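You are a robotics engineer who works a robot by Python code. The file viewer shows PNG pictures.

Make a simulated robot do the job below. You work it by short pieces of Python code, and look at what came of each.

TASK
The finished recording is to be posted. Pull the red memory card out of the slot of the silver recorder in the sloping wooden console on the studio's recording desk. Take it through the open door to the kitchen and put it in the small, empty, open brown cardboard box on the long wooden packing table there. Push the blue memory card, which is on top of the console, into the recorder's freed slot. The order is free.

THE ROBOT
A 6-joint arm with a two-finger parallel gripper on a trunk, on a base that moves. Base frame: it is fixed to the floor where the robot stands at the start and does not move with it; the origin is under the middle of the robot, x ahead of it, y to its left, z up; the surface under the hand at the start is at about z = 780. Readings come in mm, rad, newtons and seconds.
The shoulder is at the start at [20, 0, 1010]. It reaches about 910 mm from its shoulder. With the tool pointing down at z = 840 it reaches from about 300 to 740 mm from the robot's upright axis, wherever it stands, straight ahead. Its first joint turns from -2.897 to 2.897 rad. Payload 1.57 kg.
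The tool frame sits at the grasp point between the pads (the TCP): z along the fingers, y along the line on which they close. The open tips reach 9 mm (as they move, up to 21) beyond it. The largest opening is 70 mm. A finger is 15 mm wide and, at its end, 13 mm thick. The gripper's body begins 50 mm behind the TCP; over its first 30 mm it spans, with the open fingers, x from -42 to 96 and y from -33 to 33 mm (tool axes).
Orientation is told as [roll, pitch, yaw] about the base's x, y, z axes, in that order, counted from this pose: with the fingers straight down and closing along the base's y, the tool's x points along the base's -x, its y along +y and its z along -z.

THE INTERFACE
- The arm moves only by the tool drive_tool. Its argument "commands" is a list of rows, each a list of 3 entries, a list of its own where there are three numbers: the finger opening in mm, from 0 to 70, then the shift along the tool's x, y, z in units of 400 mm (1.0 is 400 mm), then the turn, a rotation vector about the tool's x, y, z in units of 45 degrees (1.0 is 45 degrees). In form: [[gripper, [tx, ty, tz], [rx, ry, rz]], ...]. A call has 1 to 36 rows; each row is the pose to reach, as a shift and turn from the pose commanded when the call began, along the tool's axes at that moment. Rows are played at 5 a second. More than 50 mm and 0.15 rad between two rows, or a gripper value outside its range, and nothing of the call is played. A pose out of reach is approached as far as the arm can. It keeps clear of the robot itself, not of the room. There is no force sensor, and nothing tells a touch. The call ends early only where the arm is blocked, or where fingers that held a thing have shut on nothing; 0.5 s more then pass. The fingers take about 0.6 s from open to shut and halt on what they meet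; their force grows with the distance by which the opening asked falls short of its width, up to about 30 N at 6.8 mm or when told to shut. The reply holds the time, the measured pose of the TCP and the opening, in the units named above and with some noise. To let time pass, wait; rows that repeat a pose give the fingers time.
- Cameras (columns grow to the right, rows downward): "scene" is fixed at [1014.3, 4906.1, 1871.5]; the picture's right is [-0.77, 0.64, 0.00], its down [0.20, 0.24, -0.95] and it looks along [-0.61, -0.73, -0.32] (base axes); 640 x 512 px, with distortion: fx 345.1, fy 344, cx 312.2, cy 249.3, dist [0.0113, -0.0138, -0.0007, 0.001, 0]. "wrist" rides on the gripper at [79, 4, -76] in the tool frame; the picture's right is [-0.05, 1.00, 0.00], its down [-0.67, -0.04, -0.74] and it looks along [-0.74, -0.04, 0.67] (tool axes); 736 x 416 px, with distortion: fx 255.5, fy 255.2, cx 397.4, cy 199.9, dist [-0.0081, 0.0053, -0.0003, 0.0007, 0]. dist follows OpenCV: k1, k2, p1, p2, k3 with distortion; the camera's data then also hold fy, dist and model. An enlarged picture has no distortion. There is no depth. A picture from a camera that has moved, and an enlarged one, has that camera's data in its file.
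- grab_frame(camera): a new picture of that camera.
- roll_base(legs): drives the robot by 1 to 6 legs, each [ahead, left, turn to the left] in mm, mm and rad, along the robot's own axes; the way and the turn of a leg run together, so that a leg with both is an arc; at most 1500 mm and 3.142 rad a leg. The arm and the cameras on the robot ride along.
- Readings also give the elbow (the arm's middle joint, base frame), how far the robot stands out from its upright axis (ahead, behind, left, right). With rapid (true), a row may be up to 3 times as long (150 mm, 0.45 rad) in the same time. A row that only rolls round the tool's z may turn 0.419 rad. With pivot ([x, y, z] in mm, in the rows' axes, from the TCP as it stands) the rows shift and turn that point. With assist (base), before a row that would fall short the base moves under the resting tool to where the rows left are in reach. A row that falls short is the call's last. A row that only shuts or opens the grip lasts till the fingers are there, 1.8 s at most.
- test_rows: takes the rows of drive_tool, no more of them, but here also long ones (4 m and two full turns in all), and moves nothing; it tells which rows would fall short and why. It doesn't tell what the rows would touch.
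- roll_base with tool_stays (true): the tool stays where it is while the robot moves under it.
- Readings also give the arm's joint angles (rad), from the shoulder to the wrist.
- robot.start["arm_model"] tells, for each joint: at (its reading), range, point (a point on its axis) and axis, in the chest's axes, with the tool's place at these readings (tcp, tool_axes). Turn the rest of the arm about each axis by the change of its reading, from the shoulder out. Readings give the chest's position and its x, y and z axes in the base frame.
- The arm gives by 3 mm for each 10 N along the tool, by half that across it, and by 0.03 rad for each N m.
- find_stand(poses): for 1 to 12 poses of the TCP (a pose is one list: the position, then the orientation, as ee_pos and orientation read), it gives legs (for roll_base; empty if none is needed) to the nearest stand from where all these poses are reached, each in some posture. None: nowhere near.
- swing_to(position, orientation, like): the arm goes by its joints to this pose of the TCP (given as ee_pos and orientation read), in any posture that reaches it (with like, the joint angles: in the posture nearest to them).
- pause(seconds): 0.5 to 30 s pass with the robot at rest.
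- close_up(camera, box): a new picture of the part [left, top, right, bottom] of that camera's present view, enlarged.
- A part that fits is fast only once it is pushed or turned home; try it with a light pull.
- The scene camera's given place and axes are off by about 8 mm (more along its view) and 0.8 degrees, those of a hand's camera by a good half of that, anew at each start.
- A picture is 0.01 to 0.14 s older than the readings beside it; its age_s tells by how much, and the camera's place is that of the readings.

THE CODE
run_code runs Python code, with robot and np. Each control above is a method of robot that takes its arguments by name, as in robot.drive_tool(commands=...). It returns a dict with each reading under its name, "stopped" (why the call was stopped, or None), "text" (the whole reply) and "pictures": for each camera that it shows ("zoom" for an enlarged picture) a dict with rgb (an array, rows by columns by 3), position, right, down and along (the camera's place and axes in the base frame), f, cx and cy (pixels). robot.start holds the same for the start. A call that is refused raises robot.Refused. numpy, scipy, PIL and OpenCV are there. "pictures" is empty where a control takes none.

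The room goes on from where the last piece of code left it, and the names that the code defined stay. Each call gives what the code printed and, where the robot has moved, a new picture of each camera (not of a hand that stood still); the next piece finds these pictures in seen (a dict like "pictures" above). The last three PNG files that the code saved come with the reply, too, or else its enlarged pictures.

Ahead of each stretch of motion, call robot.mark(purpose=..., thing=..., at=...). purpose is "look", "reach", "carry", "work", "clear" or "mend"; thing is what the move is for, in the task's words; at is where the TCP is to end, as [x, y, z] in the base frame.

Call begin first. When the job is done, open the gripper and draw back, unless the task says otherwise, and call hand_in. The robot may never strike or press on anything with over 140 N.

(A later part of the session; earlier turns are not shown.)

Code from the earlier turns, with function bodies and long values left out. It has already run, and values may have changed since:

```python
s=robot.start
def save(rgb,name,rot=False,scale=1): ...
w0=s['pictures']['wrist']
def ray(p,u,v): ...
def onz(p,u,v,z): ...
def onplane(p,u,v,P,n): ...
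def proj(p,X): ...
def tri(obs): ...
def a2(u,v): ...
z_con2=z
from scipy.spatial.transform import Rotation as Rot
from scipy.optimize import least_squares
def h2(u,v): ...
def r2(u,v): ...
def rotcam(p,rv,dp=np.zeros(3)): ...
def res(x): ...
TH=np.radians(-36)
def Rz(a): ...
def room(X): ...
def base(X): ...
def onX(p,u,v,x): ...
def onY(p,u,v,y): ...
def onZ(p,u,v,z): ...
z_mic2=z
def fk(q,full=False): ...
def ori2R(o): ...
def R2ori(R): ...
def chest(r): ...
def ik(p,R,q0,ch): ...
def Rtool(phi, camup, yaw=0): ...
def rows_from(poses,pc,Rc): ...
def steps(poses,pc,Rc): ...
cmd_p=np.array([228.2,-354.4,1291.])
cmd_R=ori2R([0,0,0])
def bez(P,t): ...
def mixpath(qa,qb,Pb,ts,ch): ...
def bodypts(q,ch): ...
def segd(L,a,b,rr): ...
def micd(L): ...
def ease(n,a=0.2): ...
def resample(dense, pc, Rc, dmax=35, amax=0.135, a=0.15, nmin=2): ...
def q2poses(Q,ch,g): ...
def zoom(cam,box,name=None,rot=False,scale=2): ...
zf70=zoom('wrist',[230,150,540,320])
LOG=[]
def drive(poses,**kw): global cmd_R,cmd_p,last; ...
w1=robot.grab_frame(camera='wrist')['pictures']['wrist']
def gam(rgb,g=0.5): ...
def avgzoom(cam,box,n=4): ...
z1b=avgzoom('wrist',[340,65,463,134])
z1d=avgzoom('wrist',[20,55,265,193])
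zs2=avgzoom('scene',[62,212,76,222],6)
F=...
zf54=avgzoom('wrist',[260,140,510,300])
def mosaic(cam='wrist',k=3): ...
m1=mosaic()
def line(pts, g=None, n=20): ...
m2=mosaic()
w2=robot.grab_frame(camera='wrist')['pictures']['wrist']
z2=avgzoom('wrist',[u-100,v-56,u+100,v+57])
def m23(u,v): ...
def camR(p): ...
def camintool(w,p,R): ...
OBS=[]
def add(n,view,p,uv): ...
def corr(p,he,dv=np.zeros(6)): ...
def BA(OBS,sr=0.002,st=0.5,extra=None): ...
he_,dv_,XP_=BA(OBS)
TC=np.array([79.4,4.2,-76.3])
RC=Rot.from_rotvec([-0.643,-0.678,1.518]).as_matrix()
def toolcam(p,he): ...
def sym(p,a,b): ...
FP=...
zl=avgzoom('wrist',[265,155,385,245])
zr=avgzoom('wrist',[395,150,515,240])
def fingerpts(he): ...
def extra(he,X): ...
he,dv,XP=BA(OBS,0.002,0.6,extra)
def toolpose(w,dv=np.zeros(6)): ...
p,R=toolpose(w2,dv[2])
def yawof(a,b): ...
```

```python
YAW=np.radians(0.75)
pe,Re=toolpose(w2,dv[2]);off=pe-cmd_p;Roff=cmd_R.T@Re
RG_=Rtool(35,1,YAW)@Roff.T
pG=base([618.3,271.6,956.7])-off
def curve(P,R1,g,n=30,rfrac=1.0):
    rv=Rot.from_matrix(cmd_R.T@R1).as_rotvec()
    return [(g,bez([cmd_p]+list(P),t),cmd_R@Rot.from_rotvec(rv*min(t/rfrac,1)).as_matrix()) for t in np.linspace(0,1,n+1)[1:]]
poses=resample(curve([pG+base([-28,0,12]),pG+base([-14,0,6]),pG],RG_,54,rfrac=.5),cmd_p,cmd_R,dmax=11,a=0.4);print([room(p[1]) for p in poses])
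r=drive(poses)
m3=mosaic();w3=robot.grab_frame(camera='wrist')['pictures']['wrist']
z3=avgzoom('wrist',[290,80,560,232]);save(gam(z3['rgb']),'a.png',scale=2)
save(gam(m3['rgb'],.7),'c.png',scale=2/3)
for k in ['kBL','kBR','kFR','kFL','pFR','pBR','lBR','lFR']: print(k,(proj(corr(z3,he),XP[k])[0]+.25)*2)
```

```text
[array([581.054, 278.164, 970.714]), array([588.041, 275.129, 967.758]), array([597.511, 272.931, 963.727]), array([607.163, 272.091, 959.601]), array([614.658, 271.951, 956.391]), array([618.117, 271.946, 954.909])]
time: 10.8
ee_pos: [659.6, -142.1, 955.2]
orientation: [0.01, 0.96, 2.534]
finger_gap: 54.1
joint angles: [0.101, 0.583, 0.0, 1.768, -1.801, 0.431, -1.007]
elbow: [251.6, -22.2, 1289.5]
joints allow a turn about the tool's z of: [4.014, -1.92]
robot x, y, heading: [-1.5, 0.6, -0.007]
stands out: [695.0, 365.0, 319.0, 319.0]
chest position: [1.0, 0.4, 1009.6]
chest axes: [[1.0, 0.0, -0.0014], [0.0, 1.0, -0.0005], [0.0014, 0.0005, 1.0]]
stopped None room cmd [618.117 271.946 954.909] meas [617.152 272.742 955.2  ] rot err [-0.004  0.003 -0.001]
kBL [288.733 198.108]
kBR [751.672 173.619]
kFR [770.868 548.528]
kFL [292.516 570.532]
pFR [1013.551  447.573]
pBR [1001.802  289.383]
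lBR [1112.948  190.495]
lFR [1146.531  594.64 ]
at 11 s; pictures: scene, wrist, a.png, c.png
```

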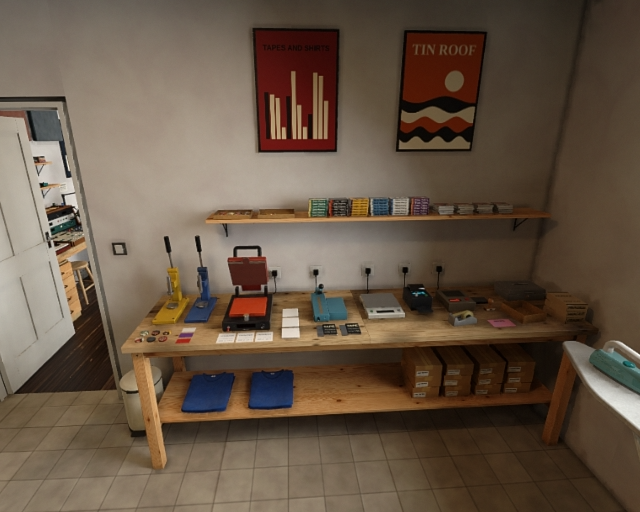

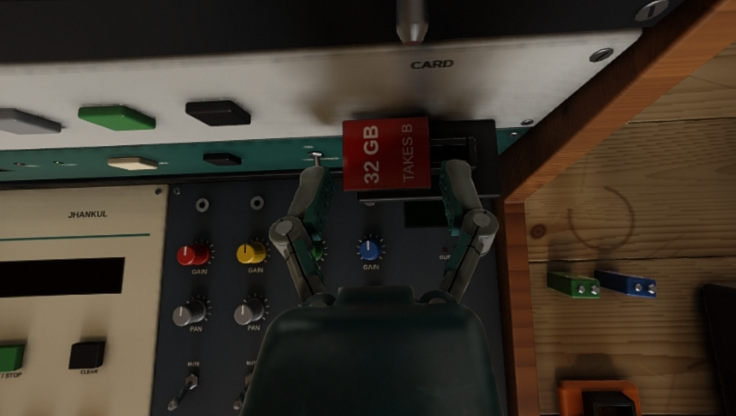

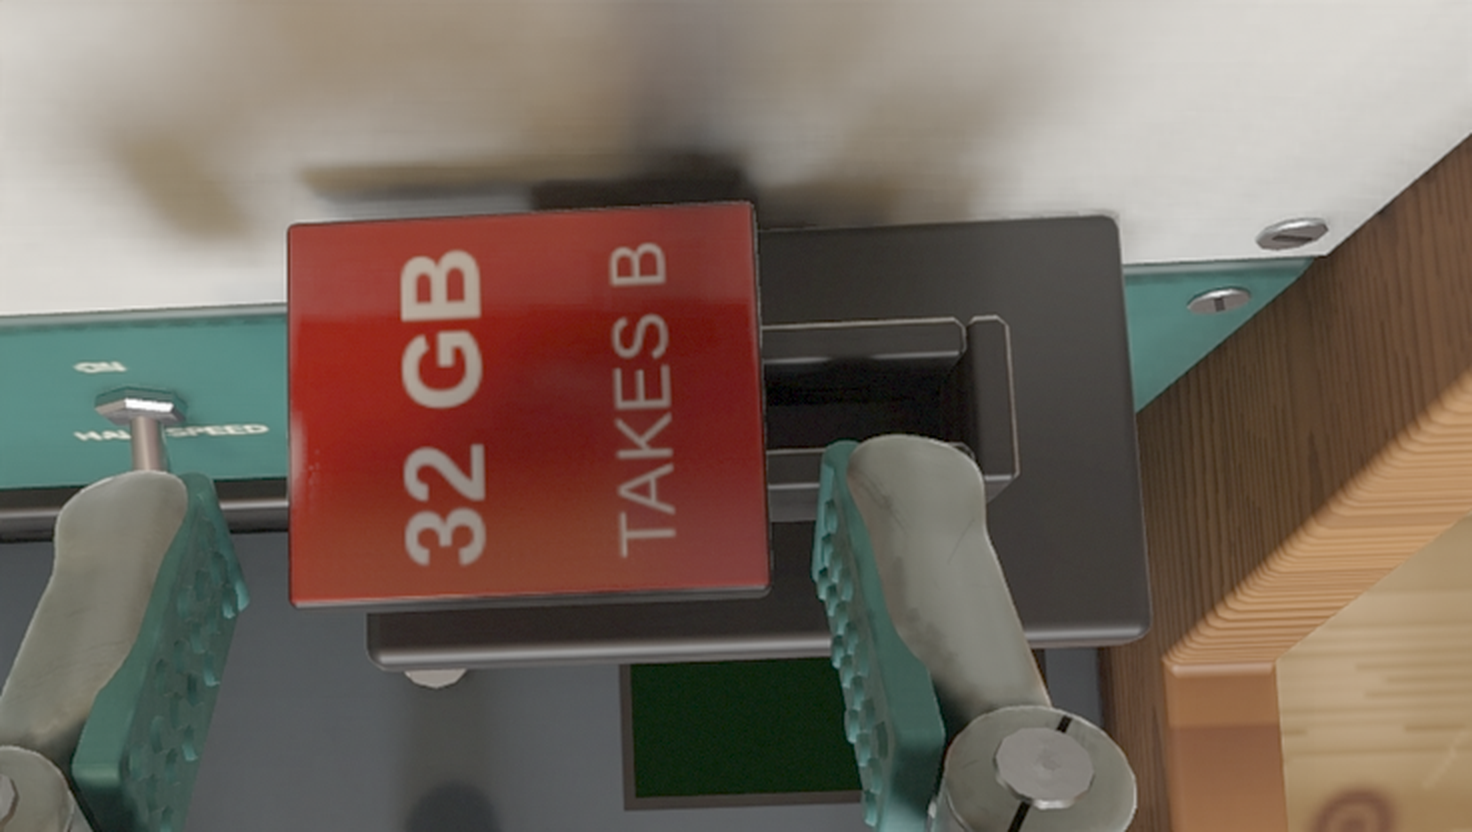

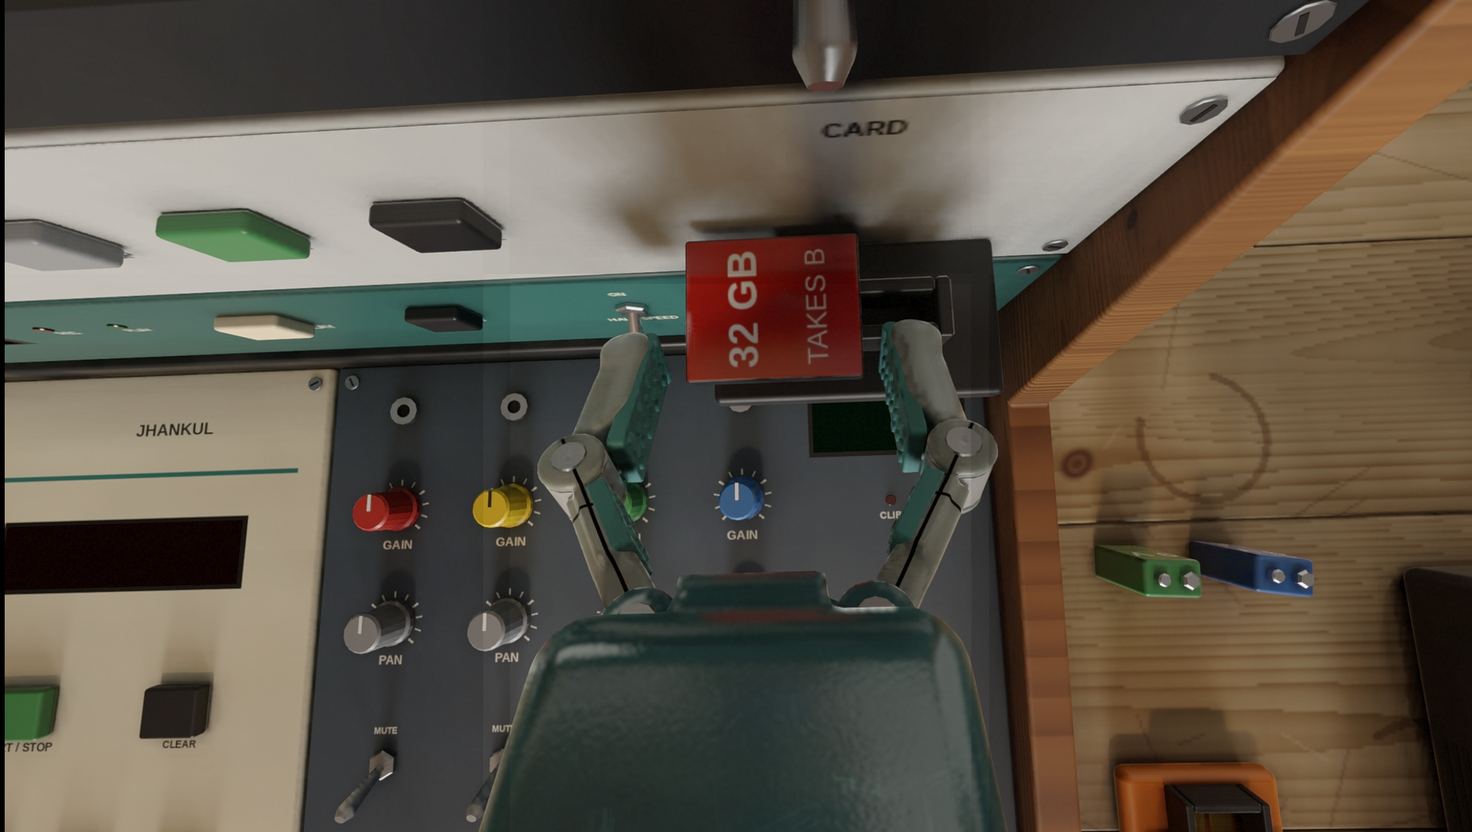

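```python
for n,a in [('cs',(315,383)),('ds',(351,382)),('jack',(403,410)),('jack2',(514,406)),('cTR',(248,515)),('cBR',(241,588)),('gled',(42,328)),('pled',(117,326)),('knot',(1077,463)),('sTR',(1204,110)),('scr2',(1303,21))]: add(n,3,m3,m23(*a))
add('sTR',1,m1,m23(929,63))
for n,a in [('kBL',(287,226)),('kBR',(755,201)),('kFR',(771,586)),('kFL',(290,603)),('pFR',(1019,476)),('pBR',(1007,315)),('lBR',(1119,214)),('lFR',(1153,628)),('lFL',(367,657)),('sBR',(1292,234)),('gTRs',(1219,300))]: add(n,3,z3,h2(*a))
for n,a,b,c in [('bt1',(1062,451),(1149,484),(1164,580)),('bt2',(1149,446),(1253,478),(1278,575))]: add(n,1,m1,m23(*a));add(n,2,m2,m23(*b));add(n,3,m3,m23(*c))
he,dv,XP=BA(OBS,0.003,1.0,extra)
for i,w in [(1,w1),(2,w2),(3,w3)]:
    p,R=toolpose(w,dv[i]);l=LOG[i-1];ch=chest(l[2]);print(i,'est',room(p),'cam only',room(toolpose(w)[0]),'cmd',room(l[0]),'meas',room(l[2]['ee_pos']),'fk',room(ch[1]@fk(l[2]['joint angles'])[0]+ch[0]),Rot.from_matrix(l[1].T@R).as_rotvec())
for k in ['kBL','kBR','kFR','kFL','kbot','pFR','pBR','lBR','lFR','lFL']: print(k,room(XP[k]),R.T@(XP[k]-p))
for k,X in fingerpts(he).items(): print(k,X)
```

```text
he [4.169 3.87  2.145] [ 5.103 -1.643 -6.559] sd [2.246 2.279 3.946 0.632 0.721 0.728] rms 0.42573423197542554 cost 28.74899194307943
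[[ 0.881  0.676 -0.071 -0.458 -0.154 -0.292]
 [-2.357 -1.077 -0.149 -0.999  1.441  1.269]
 [ 0.075  1.093 -1.08   0.041 -0.032 -0.387]
 [ 0.589  1.323  0.524  1.708 -1.129 -0.412]]
1 est [ 478.992  258.083 1000.95 ] cam only [ 479.368  258.452 1001.305] cmd [ 480.  258. 1000.] meas [ 478.762  257.361 1000.5  ] fk [ 478.014  257.955 1003.251] [-0.003 -0.    -0.002]
2 est [576.995 279.657 974.243] cam only [578.404 279.22  972.94 ] cmd [578. 280. 972.] meas [577.88  280.179 973.1  ] fk [576.588 279.109 974.799] [-0.     0.004  0.003]
3 est [617.111 272.4   955.58 ] cam only [615.222 272.333 956.017] cmd [618.117 271.946 954.909] meas [617.152 272.742 955.2  ] fk [615.636 271.582 957.749] [-0.003  0.003  0.001]
kBL [656.249 293.644 950.763] [ 18.696 -20.792  34.992]
kBR [657.041 250.978 950.729] [18.67  21.88  35.349]
kFR [621.909 250.6   950.469] [-1.671 21.833  6.701]
kFL [621.366 293.2   950.406] [ -1.584 -20.77    6.604]
kbot [621.412 250.618 946.716] [-5.031 21.792  8.444]
pFR [632.148 227.305 945.355] [-0.244 45.227 17.853]
pBR [647.405 227.533 945.497] [ 8.614 45.183 30.278]
lBR [663.373 211.291 931.147] [ 5.829 61.552 51.467]
lFR [620.005 210.819 931.03 ] [-19.114  61.501  15.986]
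lFL [619.287 290.097 930.522] [-19.104 -17.781  16.268]
(70, 'tt') [ 6.252 -0.29   8.805]
(70, 'tb') [-8.125 -0.188  8.72 ]
(70, 'rt') [  6.885  -0.061 -24.624]
(70, 'rb') [ -6.759   0.099 -24.348]
(54, 'tt') [ 6.624 -0.25  14.658]
(54, 'tb') [-7.813 -0.39  14.315]
(54, 'rt') [  8.152   0.057 -18.919]
(54, 'rb') [ -5.18    0.145 -18.884]
at 11 s; pictures: none, as the robot has not moved
```

```python
p1=cmd_p+cmd_R@[0,0.8,-0.7]
r=drive([(38,p1,cmd_R),(38,p1,cmd_R)])
z4=avgzoom('wrist',[290,80,560,232]);save(gam(z4['rgb']),'a.png',scale=2)
```

```text
time: 11.3
ee_pos: [657.1, -141.8, 957.0]
orientation: [0.017, 0.953, 2.532]
finger_gap: 43.3
joint angles: [0.099, 0.578, 0.0, 1.768, -1.761, 0.433, -1.047]
elbow: [248.6, -23.8, 1292.2]
joints allow a turn about the tool's z of: [4.014, -1.92]
robot x, y, heading: [-1.7, 0.6, -0.007]
stands out: [692.0, 365.0, 319.0, 319.0]
chest position: [0.4, 0.5, 1009.6]
chest axes: [[1.0, 0.0, -0.0009], [0.0, 1.0, -0.0006], [0.0009, 0.0006, 1.0]]
stopped None room cmd [617.557 271.139 955.314] meas [614.953 271.515 957.   ] rot err [-0.012 -0.004  0.   ]
at 11 s; pictures: scene, wrist, a.png
```

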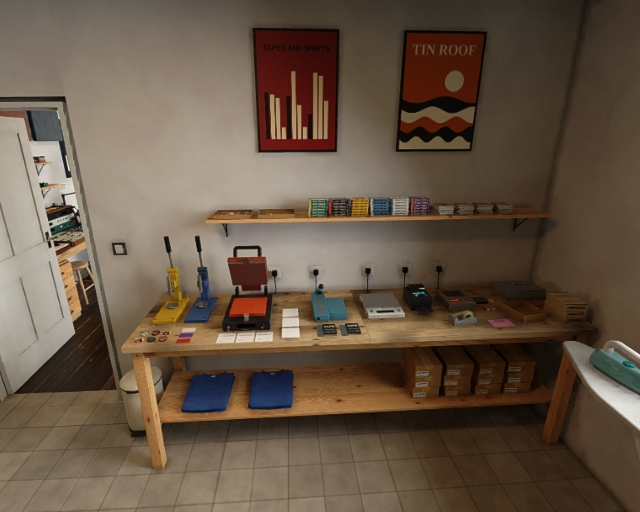

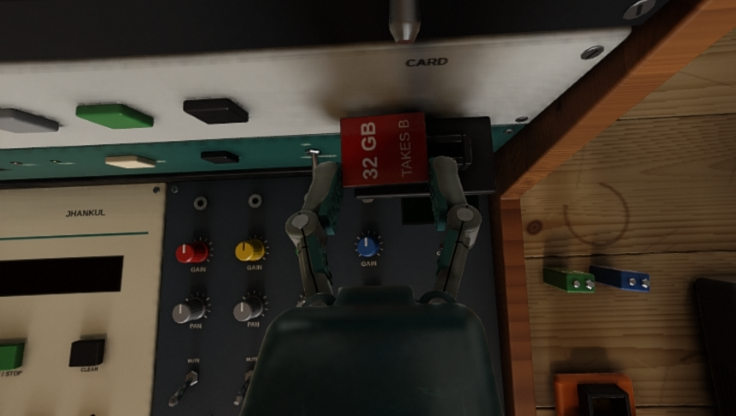

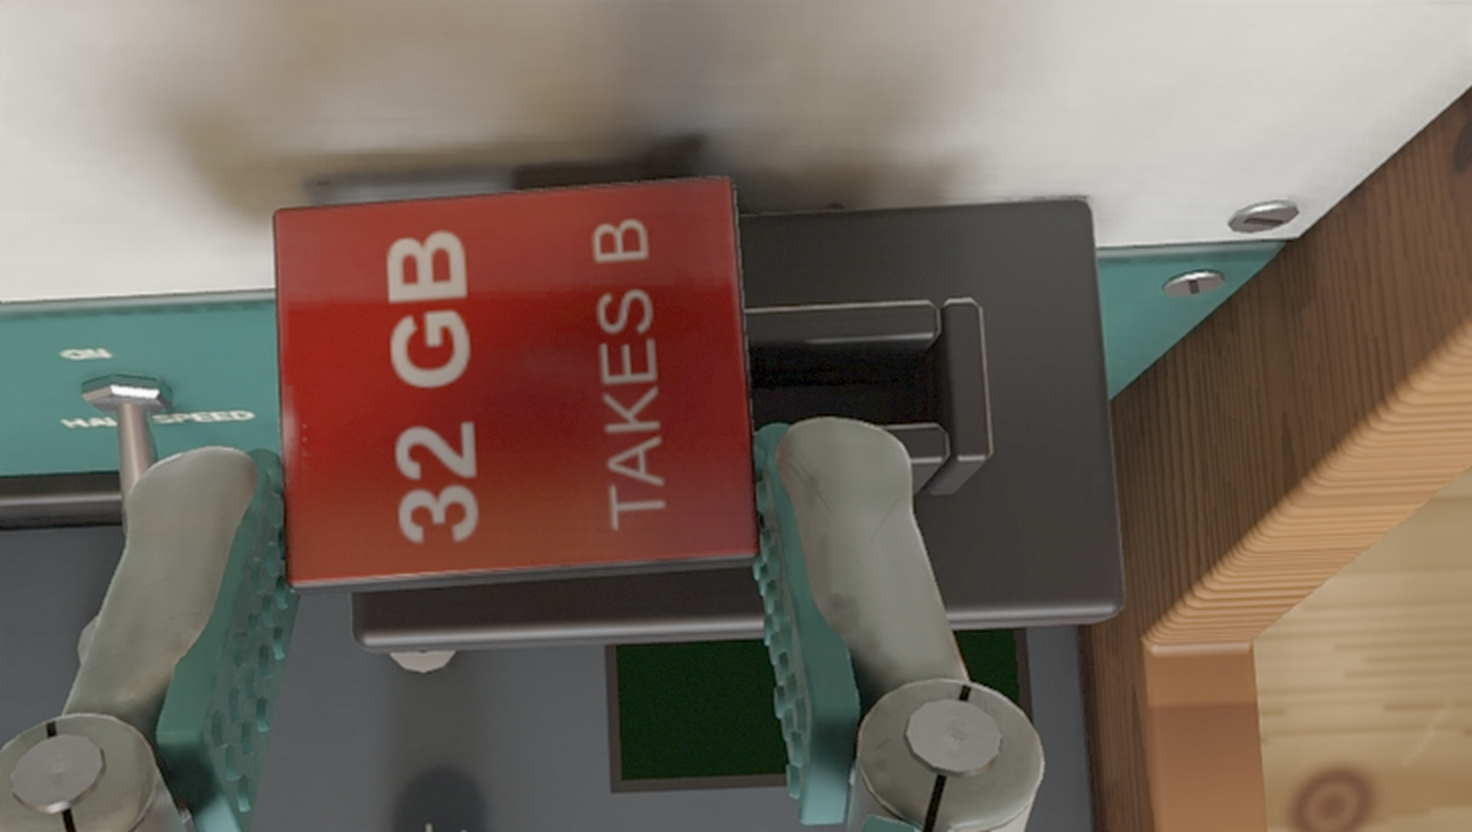

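```python
pL=base([565,272,985])
robot.mark(purpose='work',thing='red memory card',at=[float(x) for x in pL])
poses=resample(curve([cmd_p+base([-6,0,18]),pL+base([25,0,-4]),pL],cmd_R,38),cmd_p,cmd_R,dmax=13,a=0.4);print([room(p[1]) for p in poses])
r=drive(poses)
m5=mosaic();w5=robot.grab_frame(camera='wrist')['pictures']['wrist']
z5=avgzoom('wrist',[290,80,560,232]);save(gam(z5['rgb']),'a.png',scale=2)
u,v=proj(corr(w5,he),base([641,251,940]))[0];print(u,v)
z5b=avgzoom('wrist',[u-85,v-48,u+85,v+48]);save(gam(z5b['rgb'],.4),'b.png',scale=2)
```

```text
[array([615.94 , 271.153, 959.188]), array([610.946, 271.258, 966.337]), array([601.167, 271.504, 973.909]), array([589.565, 271.755, 979.119]), array([577.65 , 271.931, 982.544]), array([569.11 , 271.992, 984.299]), array([565., 272., 985.])]
time: 13.0
ee_pos: [616.6, -111.5, 983.9]
orientation: [0.003, 0.953, 2.528]
finger_gap: 43.3
joint angles: [0.047, 0.436, 0.0, 1.916, -1.737, 0.461, -1.033]
elbow: [208.8, -8.3, 1321.0]
joints allow a turn about the tool's z of: [4.014, -1.92]
robot x, y, heading: [-1.5, 0.6, -0.007]
stands out: [651.0, 365.0, 319.0, 319.0]
chest position: [0.9, 0.5, 1009.6]
chest axes: [[1.0, 0.0, -0.0013], [0.0, 1.0, -0.0006], [0.0013, 0.0006, 1.0]]
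stopped None room cmd [565. 272. 985.] meas [564.378 272.223 983.9  ] rot err [-0.002 -0.004  0.003]
421.5099494997324 91.1048677763746
at 13 s; pictures: scene, wrist, a.png, b.png
```

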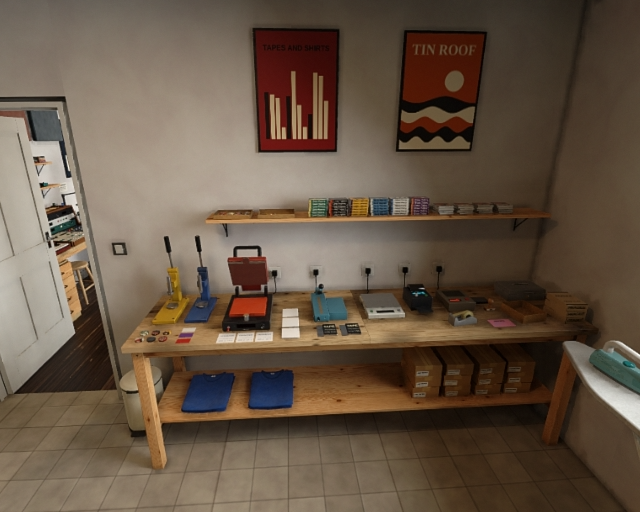

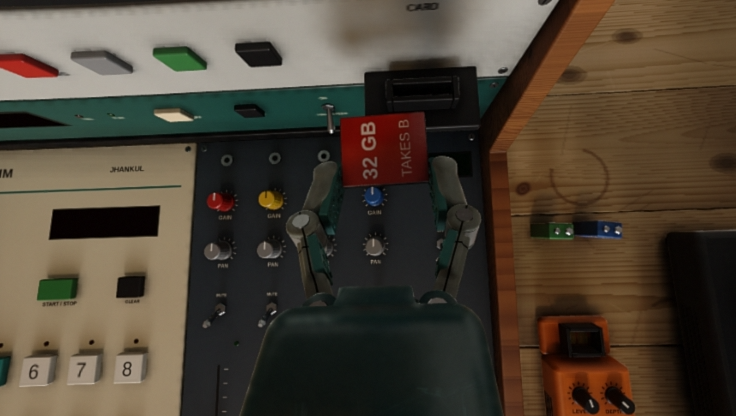

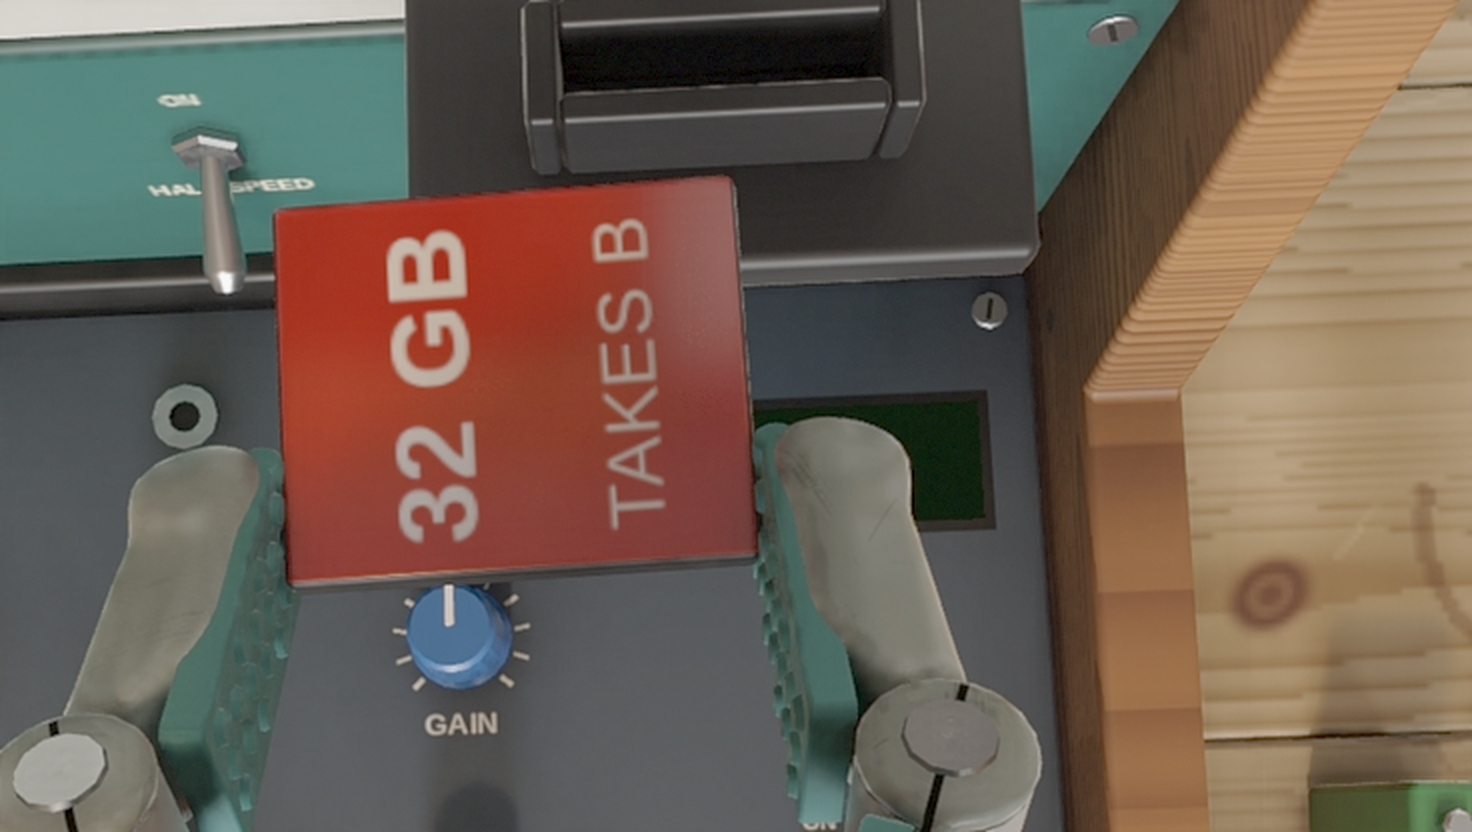

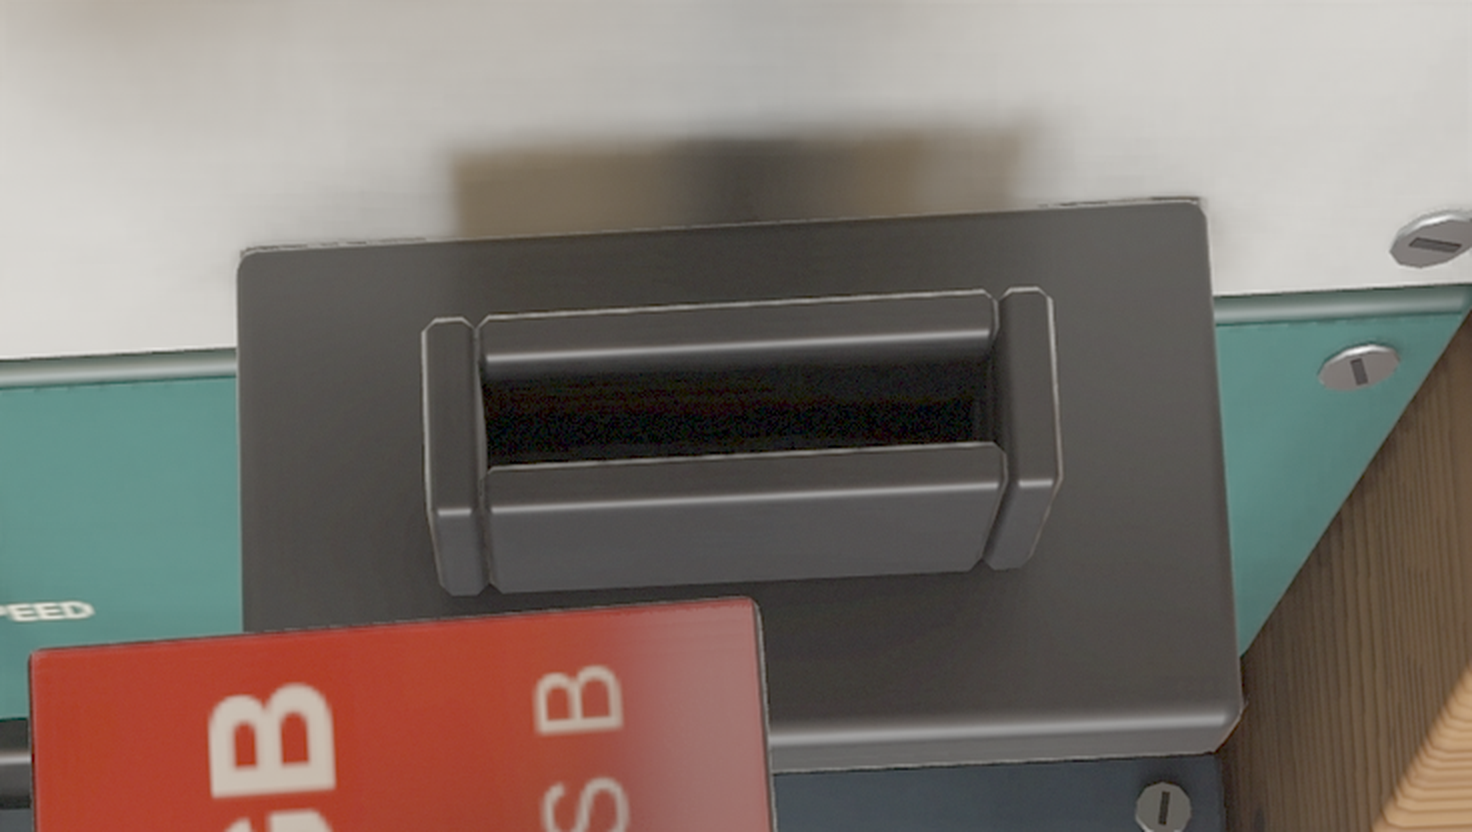

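```python
sM=mosaic('scene',3);save(sM['rgb'][:,:960],'a.png');save(gam(sM['rgb'][:,960:],.7),'b.png')
w0c=corr(w0,he,dv[0])
A=np.array([onz(w0c,*a2(u,v),780) for u,v in [(690,435),(1030,580),(1460,740)]]);print(room(A))
print(room(onz(w0c,*a2(678,432),780)),room(onz(w0c,*a2(355,765),780)))
print(yawof('cs','ms'),yawof('gBR','sBR'),yawof('l6','l8'),yawof('cTL','cTR'))
ch=chest(last);qn=np.array(last['joint angles'])
pT=np.array([400,110,1170.]);RT=Rtool(20,1,-TH)
dense=curve([cmd_p+base([-130,10,30]),pT],RT,38);q=qn
for g,p,R in dense[::3]+dense[-1:]:
    q,e=ik(p,R,q,ch);print(q.round(2),round(e,2),round(micd(bodypts(q,ch))))
```

```text
[[ 869.95   139.559  780.   ]
 [ 871.62  -380.632  780.   ]
 [ 903.244 -762.302  780.   ]]
[865.309 160.971 780.   ] [272.125 163.5   780.   ]
(np.float64(0.6883575738009363), np.float64(0.03137435802140568), np.float64(319.47071976154405)) (np.float64(0.6814257711410159), np.float64(-7.8156622814813606), np.float64(405.61462331005913)) (np.float64(0.6742525212567675), np.float64(-0.21558435146094831), np.float64(96.32483778640618)) (np.float64(0.6093661170073916), np.float64(0.011395573589989284), np.float64(124.02780169237488))
[ 0.04  0.42  0.    1.95 -1.81  0.46 -0.97] 0.0 130
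[ 0.02  0.35  0.    2.04 -1.96  0.45 -0.84] 0.0 133
[-0.01  0.28  0.    2.13 -2.09  0.46 -0.73] 0.0 137
[-0.04  0.2   0.    2.21 -2.18  0.46 -0.66] 0.0 144
[-0.07  0.12  0.    2.28 -2.23  0.46 -0.62] 0.0 151
[-0.12  0.03  0.    2.35 -2.25  0.46 -0.63] 0.0 163
[-0.18 -0.07  0.    2.4  -2.22  0.45 -0.67] 0.0 178
[-0.24 -0.17  0.    2.43 -2.14  0.44 -0.77] 0.0 199
[-0.33 -0.27  0.    2.45 -2.    0.43 -0.92] 0.0 224
[-0.42 -0.36  0.    2.45 -1.82  0.44 -1.12] 0.0 252
[-0.5  -0.41  0.    2.44 -1.69  0.47 -1.26] 0.0 272
at 13 s; pictures: a.png, b.png
```

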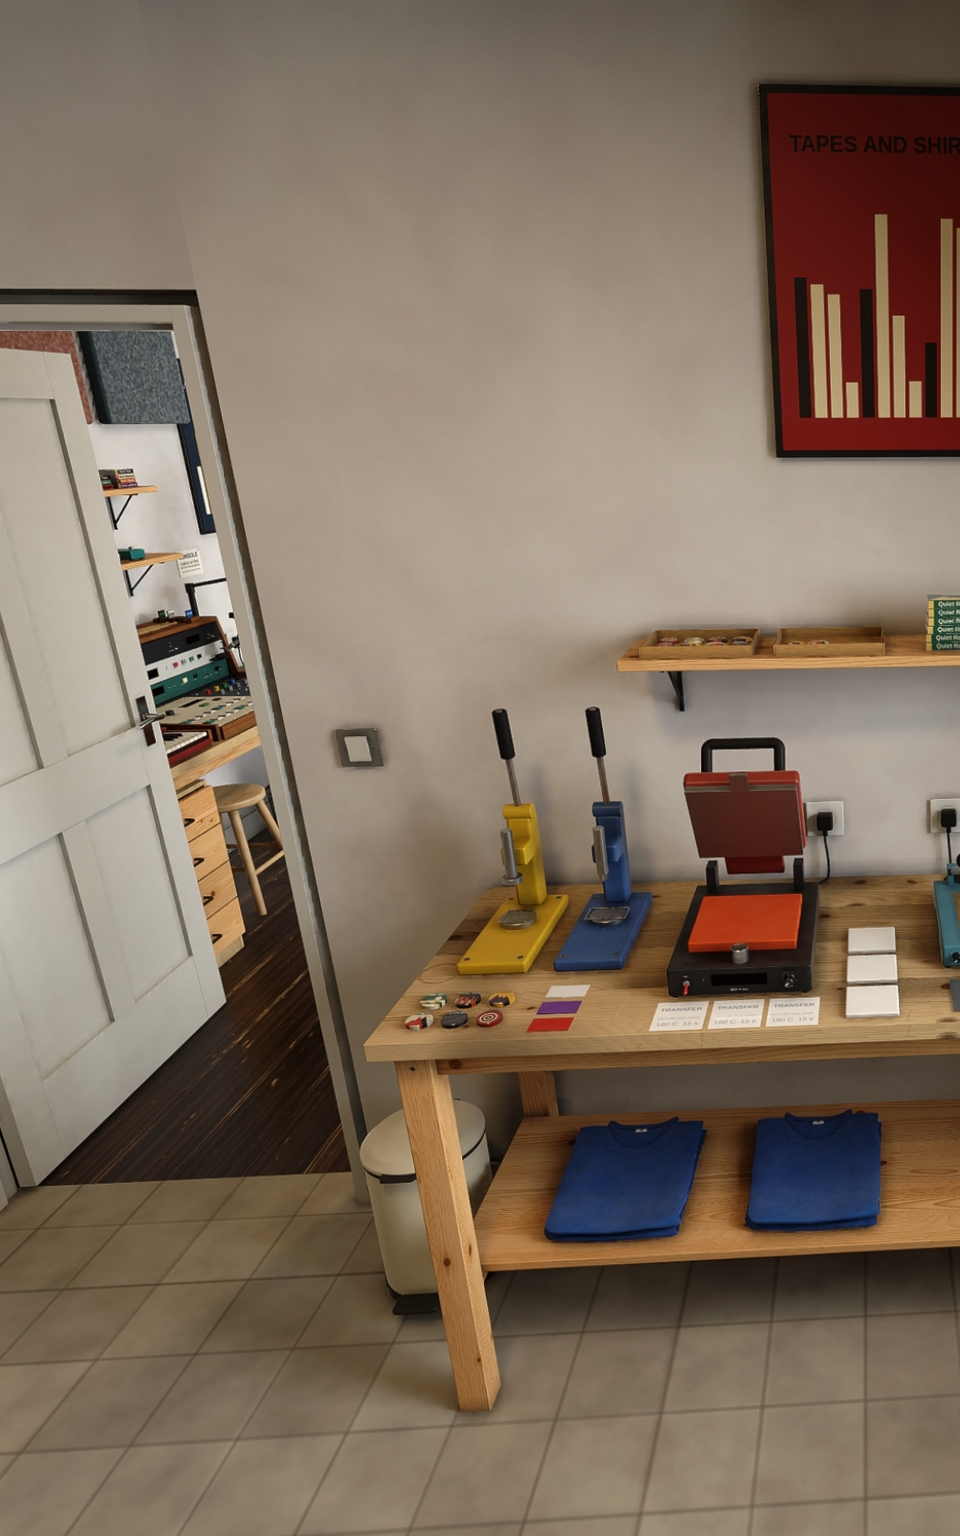

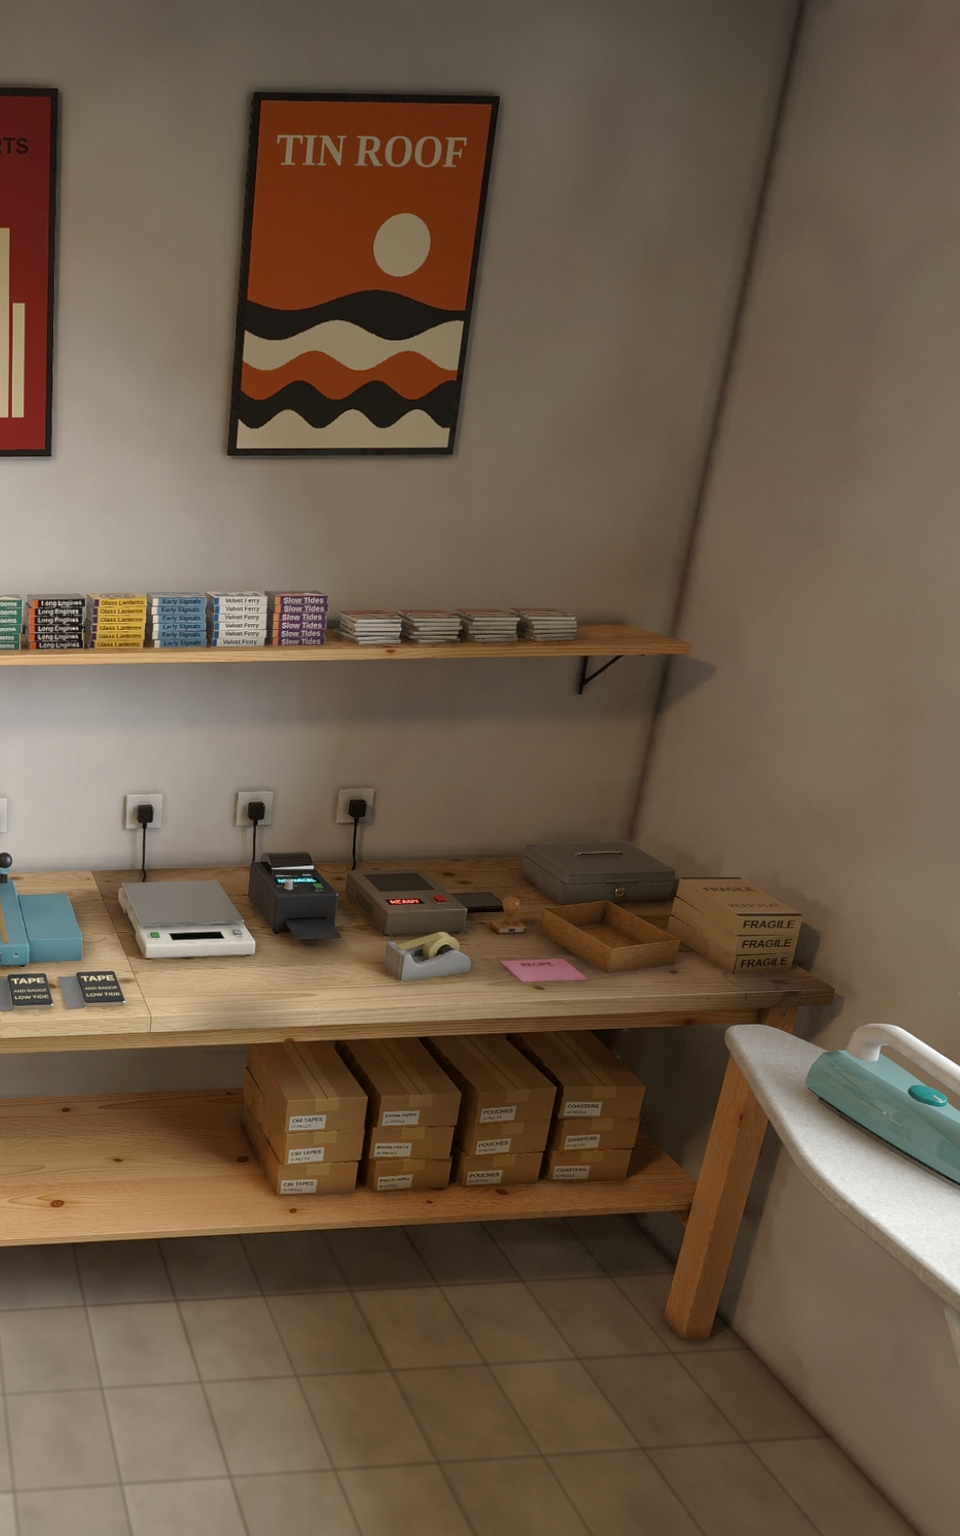

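```python
TH=np.radians(-35.33);ex=base([1,0,0]);ey=base([0,1,0]);YAW=0
LN=[((758,84),(777,457),2),((1459,96),(1413,455),2),((70,355),(226,1001),2),((172,322),(351,1171),2),((758,84),(1459,96),0),((777,457),(1413,455),0),((617,671),(1651,653),0),((365,1046),(1795,989),0),((47,1186),(351,1171),0)]
PS=[('sTR',(769,409)),('gTRs',(808,592)),('scr2',(758,362)),('led',(220,666)),('gled',(245,853)),('pled',(294,833))]
def f(x):
    q=rotcam(sM,x[:3],x[4:]);zq=rotcam(zs2,x[:3],x[4:]);out=[]
    for a,b,k in LN:
        d1=ray(q,*a)[1];d2=ray(q,*b)[1];out.append(np.cross(d1,d2)@Rz(TH+x[3])[:,k]*1000)
    for n,uv in PS: out+=list((proj(zq,XP[n])[0]-h2(*uv))/5)
    return np.r_[out,x[3]/0.003,x[4:]/8]
so=least_squares(f,np.zeros(7),x_scale=[1e-3]*4+[1]*3);print(np.degrees(so.x[:4]),so.x[4:],so.fun.round(1))
sc_rv,sc_dp=so.x[:3],so.x[4:]
def SC(p): return rotcam(p,sc_rv,sc_dp)
S=SC(sM)
for n,uv in [('leaf end',(226,1002)),('leaf hinge',(36,1187)),('leaf hinge2',(20,1188)),('thr R',(351,1171)),('jamb R',(356,1200)),('jamb R2',(368,1203)),('jamb L',(8,1203)),('bin pedal',(392,1314)),('leg FL',(460,1411)),('leg FL2',(493,1411)),('leg FR',(1644,1340)),('leg FR2',(1671,1338)),('wall',(1682,1320)),('wall2',(1900,1530)),('stool',(264,915)),('cab',(244,946))]: print(n,onZ(S,*uv,0))
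yt=onZ(S,460,1411,0)[1]
for dy in (20,40,60): print(dy,'table corner',onY(S,365,1046,yt+dy),onY(S,1795,989,yt+dy))
for zt in (800,850,880,900,920):
    print(zt,'back L',onZ(S,485,889,zt),'front L',onZ(S,365,1046,zt),'seam',onZ(S,1052,871,zt),onZ(S,1112,1018,zt),'board tip',onZ(S,1686,1032,zt))
print('handle',onX(S,137,728,85),onX(S,163,716,90))
for k in ['pFR','pBR','lBR','lFR','lFL','sBR']: print(k,room(XP[k]))
```

```text
[-0.552  0.309  0.452  0.001] [ 0.415  1.425 -5.409] [-1.  -1.3  0.2  0.5 -0.5  0.7  0.1 -0.1 -0.4 -0.  -0.2  0.1 -0.1  0.1 -0.1 -0.3  0.3 -0.1  0.2  0.2  0.2  0.   0.1  0.2 -0.7]
leaf end [ 167.911 1389.097    0.   ]
leaf hinge [ 138.905 2268.702    0.   ]
leaf hinge2 [ 176.902 2269.629    0.   ]
thr R [-635.667 2264.354    0.   ]
jamb R [-697.463 2373.598    0.   ]
jamb R2 [-732.217 2386.451    0.   ]
jamb L [ 165.922 2323.306    0.   ]
bin pedal [-937.318 2737.026   -0.   ]
leg FL [-1171.646  2985.689     0.   ]
leg FL2 [-1236.634  2990.219     0.   ]
leg FR [-3615.35   2991.236     0.   ]
leg FR2 [-3676.013  2990.465     0.   ]
wall [-3733.735  2948.417     0.   ]
wall2 [-3782.368  3396.737     0.   ]
stool [391.339 735.225   0.   ]
cab [327.262 991.165   0.   ]
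20 table corner [-1139.666  3005.689   847.892] [-3715.027  3005.689   848.336]
40 table corner [-1150.651  3025.689   860.742] [-3693.511  3025.689   861.18 ]
60 table corner [-1161.635  3045.689   873.591] [-3671.996  3045.689   874.024]
800 back L [-1088.525  2285.566   800.   ] front L [-1098.724  2931.144   800.   ] seam [-2447.494  2281.551   800.   ] [-2445.759  2936.683   800.   ] board tip [-3473.234  3055.821   800.   ]
850 back L [-1131.747  2393.669   850.   ] front L [-1141.468  3008.969   850.   ] seam [-2426.98   2389.843   850.   ] [-2425.327  3014.249   850.   ] board tip [-3404.613  3127.799   850.   ]
880 back L [-1157.681  2458.531   880.   ] front L [-1167.114  3055.665   880.   ] seam [-2414.672  2454.818   880.   ] [-2413.068  3060.789   880.   ] board tip [-3363.44   3170.986   880.   ]
900 back L [-1174.97   2501.772   900.   ] front L [-1184.212  3086.795   900.   ] seam [-2406.467  2498.134   900.   ] [-2404.895  3091.815   900.   ] board tip [-3335.991  3199.778   900.   ]
920 back L [-1192.259  2545.014   920.   ] front L [-1201.31   3117.925   920.   ] seam [-2398.261  2541.451   920.   ] [-2396.722  3122.841   920.   ] board tip [-3308.543  3228.569   920.   ]
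handle [  85.    1601.773 1020.792] [  90.    1477.72  1021.149]
pFR [634.763 219.898 945.355]
pBR [650.022 219.947 945.497]
lBR [665.798 203.519 931.147]
lFR [622.428 203.555 931.03 ]
lFL [622.637 282.836 930.522]
sBR [665.479 182.757 924.665]
at 13 s; pictures: none, as the robot has not moved
```

```python
bx=np.array([onZ(S,*uv,850) for uv in [(1564,972),(1633,964),(1501,932)]]);print(bx,onY(S,1569,946,bx[0,1]))
boxc=(bx[1]+bx[2])/2
robot.mark(purpose='carry',thing='red memory card',at=[float(x) for x in base(boxc+[0,0,22])])
RT=Rtool(20,1,-TH)
poses=resample(curve([cmd_p+base([-130,10,30]),pT],RT,38),cmd_p,cmd_R,dmax=36,amax=.1,a=0.25);print(len(poses))
r=drive(poses)
w6=robot.grab_frame(camera='wrist')['pictures']['wrist'];save(gam(w6['rgb'],.6),'a.png',scale=2)
```

```text
[[-3324.845  2918.649   850.   ]
 [-3477.778  2899.092   850.   ]
 [-3299.007  2754.835   850.   ]] [-3324.093  2918.649   905.76 ]
13
time: 16.8
ee_pos: [400.3, 109.3, 1170.4]
orientation: [0.014, 1.219, -3.132]
finger_gap: 43.3
joint angles: [-0.501, -0.415, 0.0, 2.429, -1.658, 0.475, -1.288]
elbow: [-78.6, -56.5, 1357.5]
joints allow a turn about the tool's z of: [4.189, -1.745]
robot x, y, heading: [-1.5, 0.6, -0.007]
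stands out: [420.0, 366.0, 319.0, 319.0]
chest position: [-0.6, 0.6, 1009.2]
chest axes: [[1.0, 0.0, -0.0003], [0.0, 1.0, -0.0008], [0.0003, 0.0008, 1.0]]
stopped None room cmd [ 262.723  321.056 1170.   ] meas [ 263.372  320.658 1170.4  ] rot err [-0.005 -0.003 -0.003]
at 17 s; pictures: scene, wrist, a.png
```

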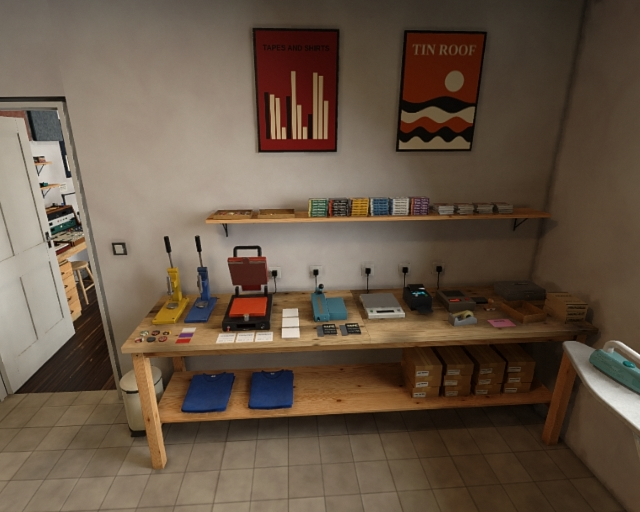

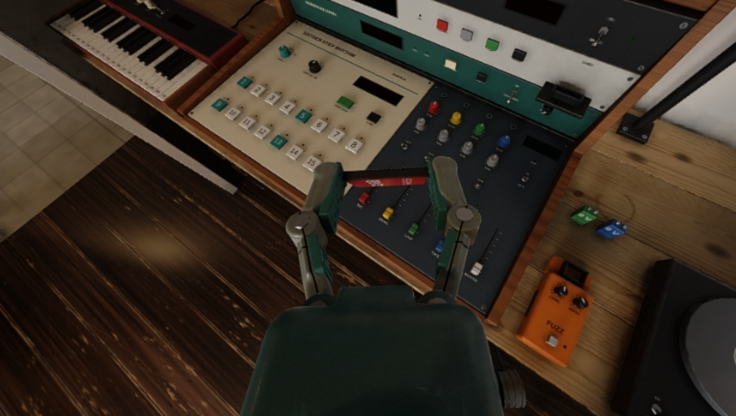

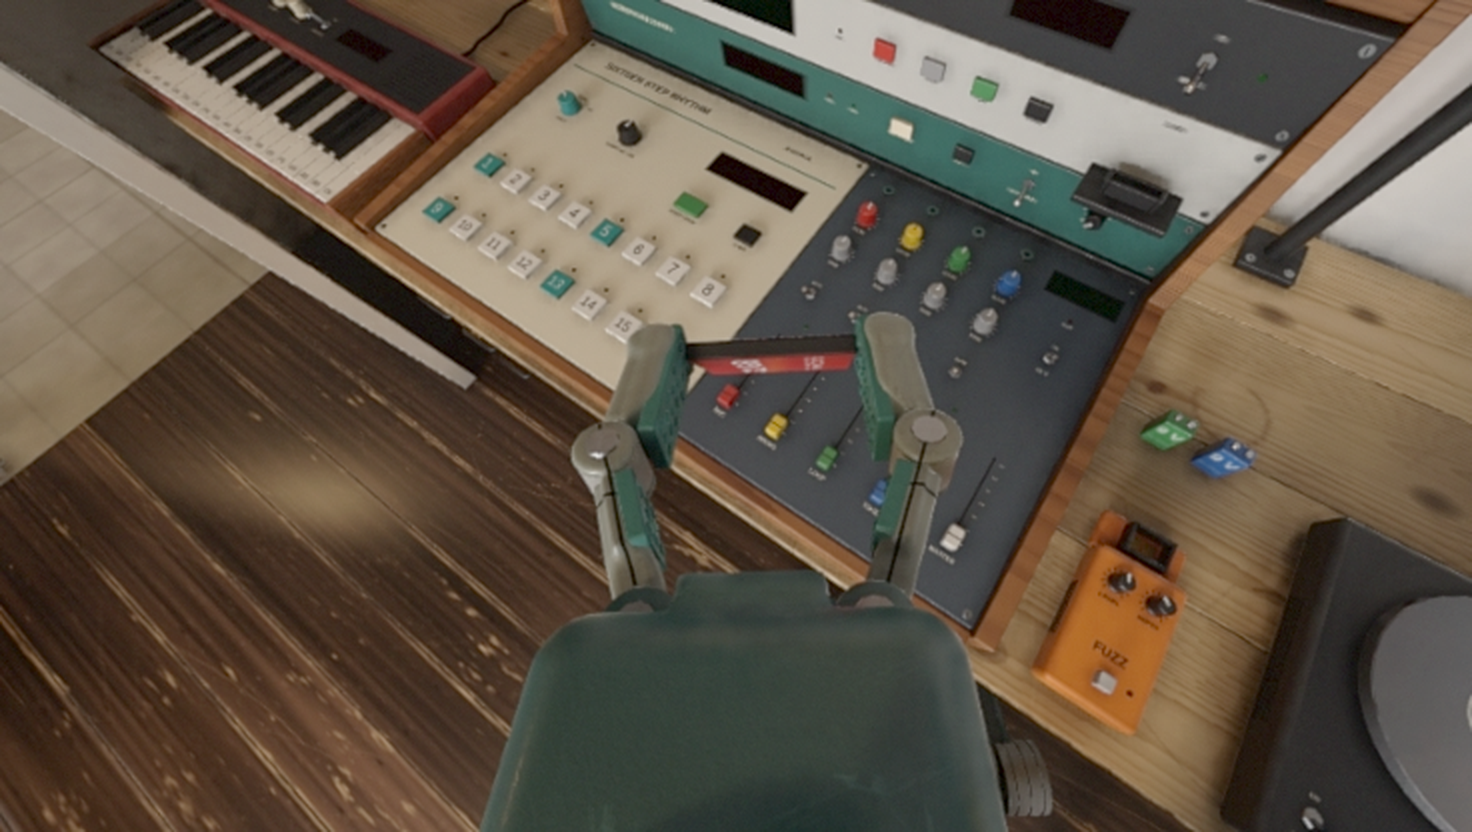

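```python
z6=avgzoom('wrist',[305,135,465,225]);save(gam(z6['rgb'],.55),'a.png',scale=2)
w6c=corr(w6,he)
for n,uv in [('leaf end',(467,389)),('hinge',(270,271)),('thr',(0,487)),('BL',(0,831)),('B',(480,831))]: print(n,onZ(w6c,*h2(*uv),0))
print('wheel',onz(w6c,*h2(1025,775),120))
```

```text
leaf end [ 154.456 1416.674    0.   ]
hinge [  88.455 2274.56     0.   ]
thr [-739.906 2275.919    0.   ]
BL [-1085.896  1480.56      0.   ]
B [-523.502  634.147    0.   ]
wheel [  50.269 -268.51   120.   ]
at 17 s; pictures: a.png
```

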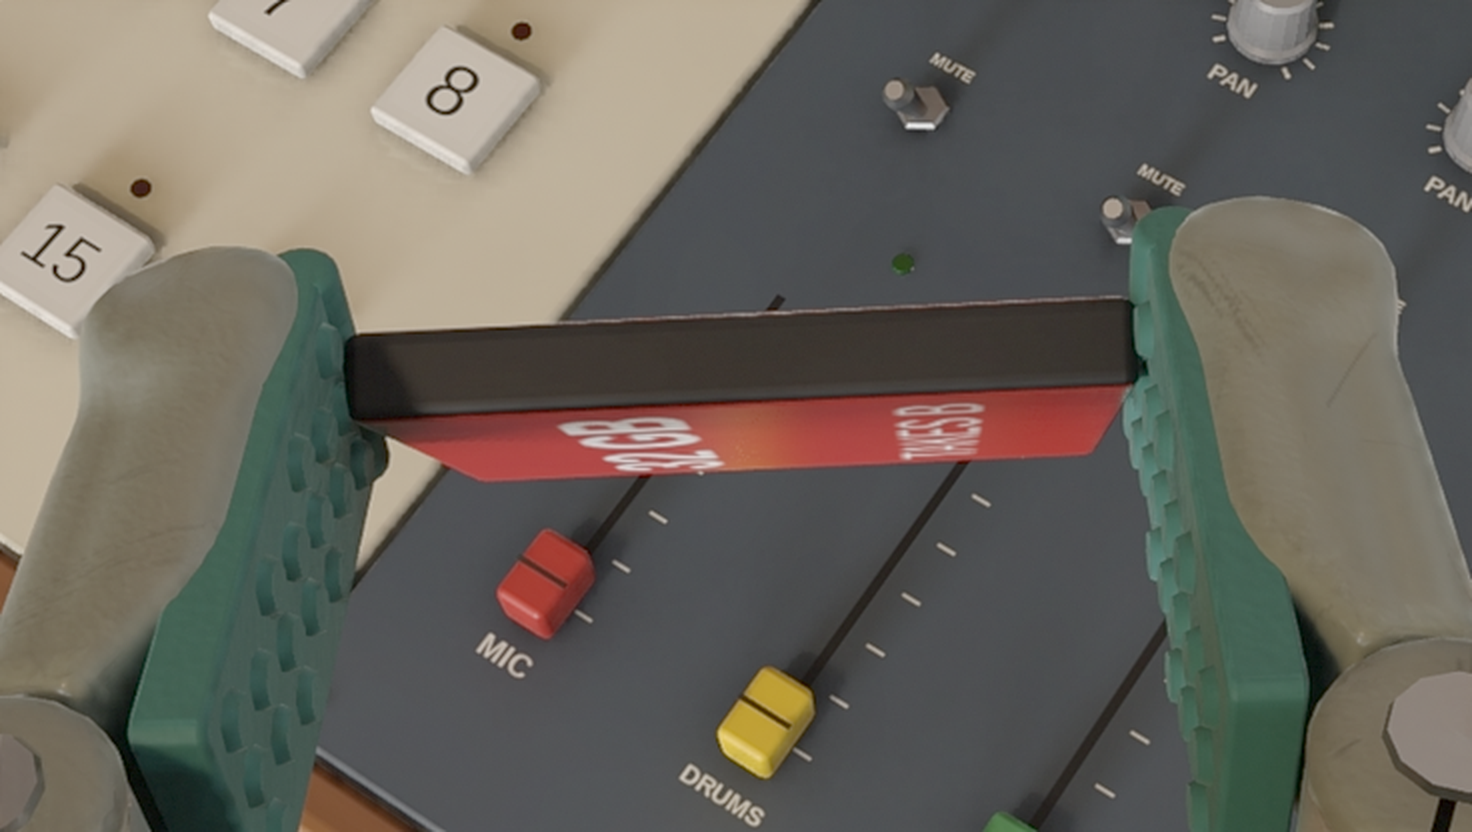

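```python
def edge3(z,a,b,L):
    p=toolcam(z,he);A=np.zeros((3,3));B=np.zeros(3)
    for uv,sg in ((a,1),(b,-1)):
        o,d=ray(p,*h2(*uv));o=o+[0,sg*L/2,0];M=np.eye(3)-np.outer(d,d);A+=M;B+=M@o
    return np.linalg.solve(A,B)
print('now top far',edge3(z6,(344,337),(1133,296),42.8));print('now top near',edge3(z6,(349,420),(1139,384),42.8));print('now low',edge3(z6,(478,481),(1092,454),42.3))
print('tips',edge3(z6,(334,262),(1133,222),43.3))
print('before near',edge3(z5,(286,584),(759,552),42.8),'far',edge3(z5,(273,211),(736,175),42.8))
print('down in tool',cmd_R.T@[0,0,-1])
```

```text
now top far [ 1.623 -0.506 16.992]
now top near [-1.412 -0.371 13.484]
now low [-28.143  -0.38   35.457]
tips [ 4.404 -0.62  19.893]
before near [-2.062 -0.402 10.398] far [19.299 -0.991 37.819]
down in tool [-0.94  -0.     0.342]
at 17 s; pictures: none, as the robot has not moved
```

```python
r=robot.pause(seconds=2);print(r['finger_gap'])
z7=avgzoom('wrist',[305,135,465,225]);save(gam(z7['rgb'],.55),'a.png',scale=2)
save(np.clip(np.abs(z7['rgb']-z6['rgb'])*4,0,255),'b.png',scale=1)
```

```text
43.3
at 19 s; pictures: scene, wrist, a.png, b.png
```

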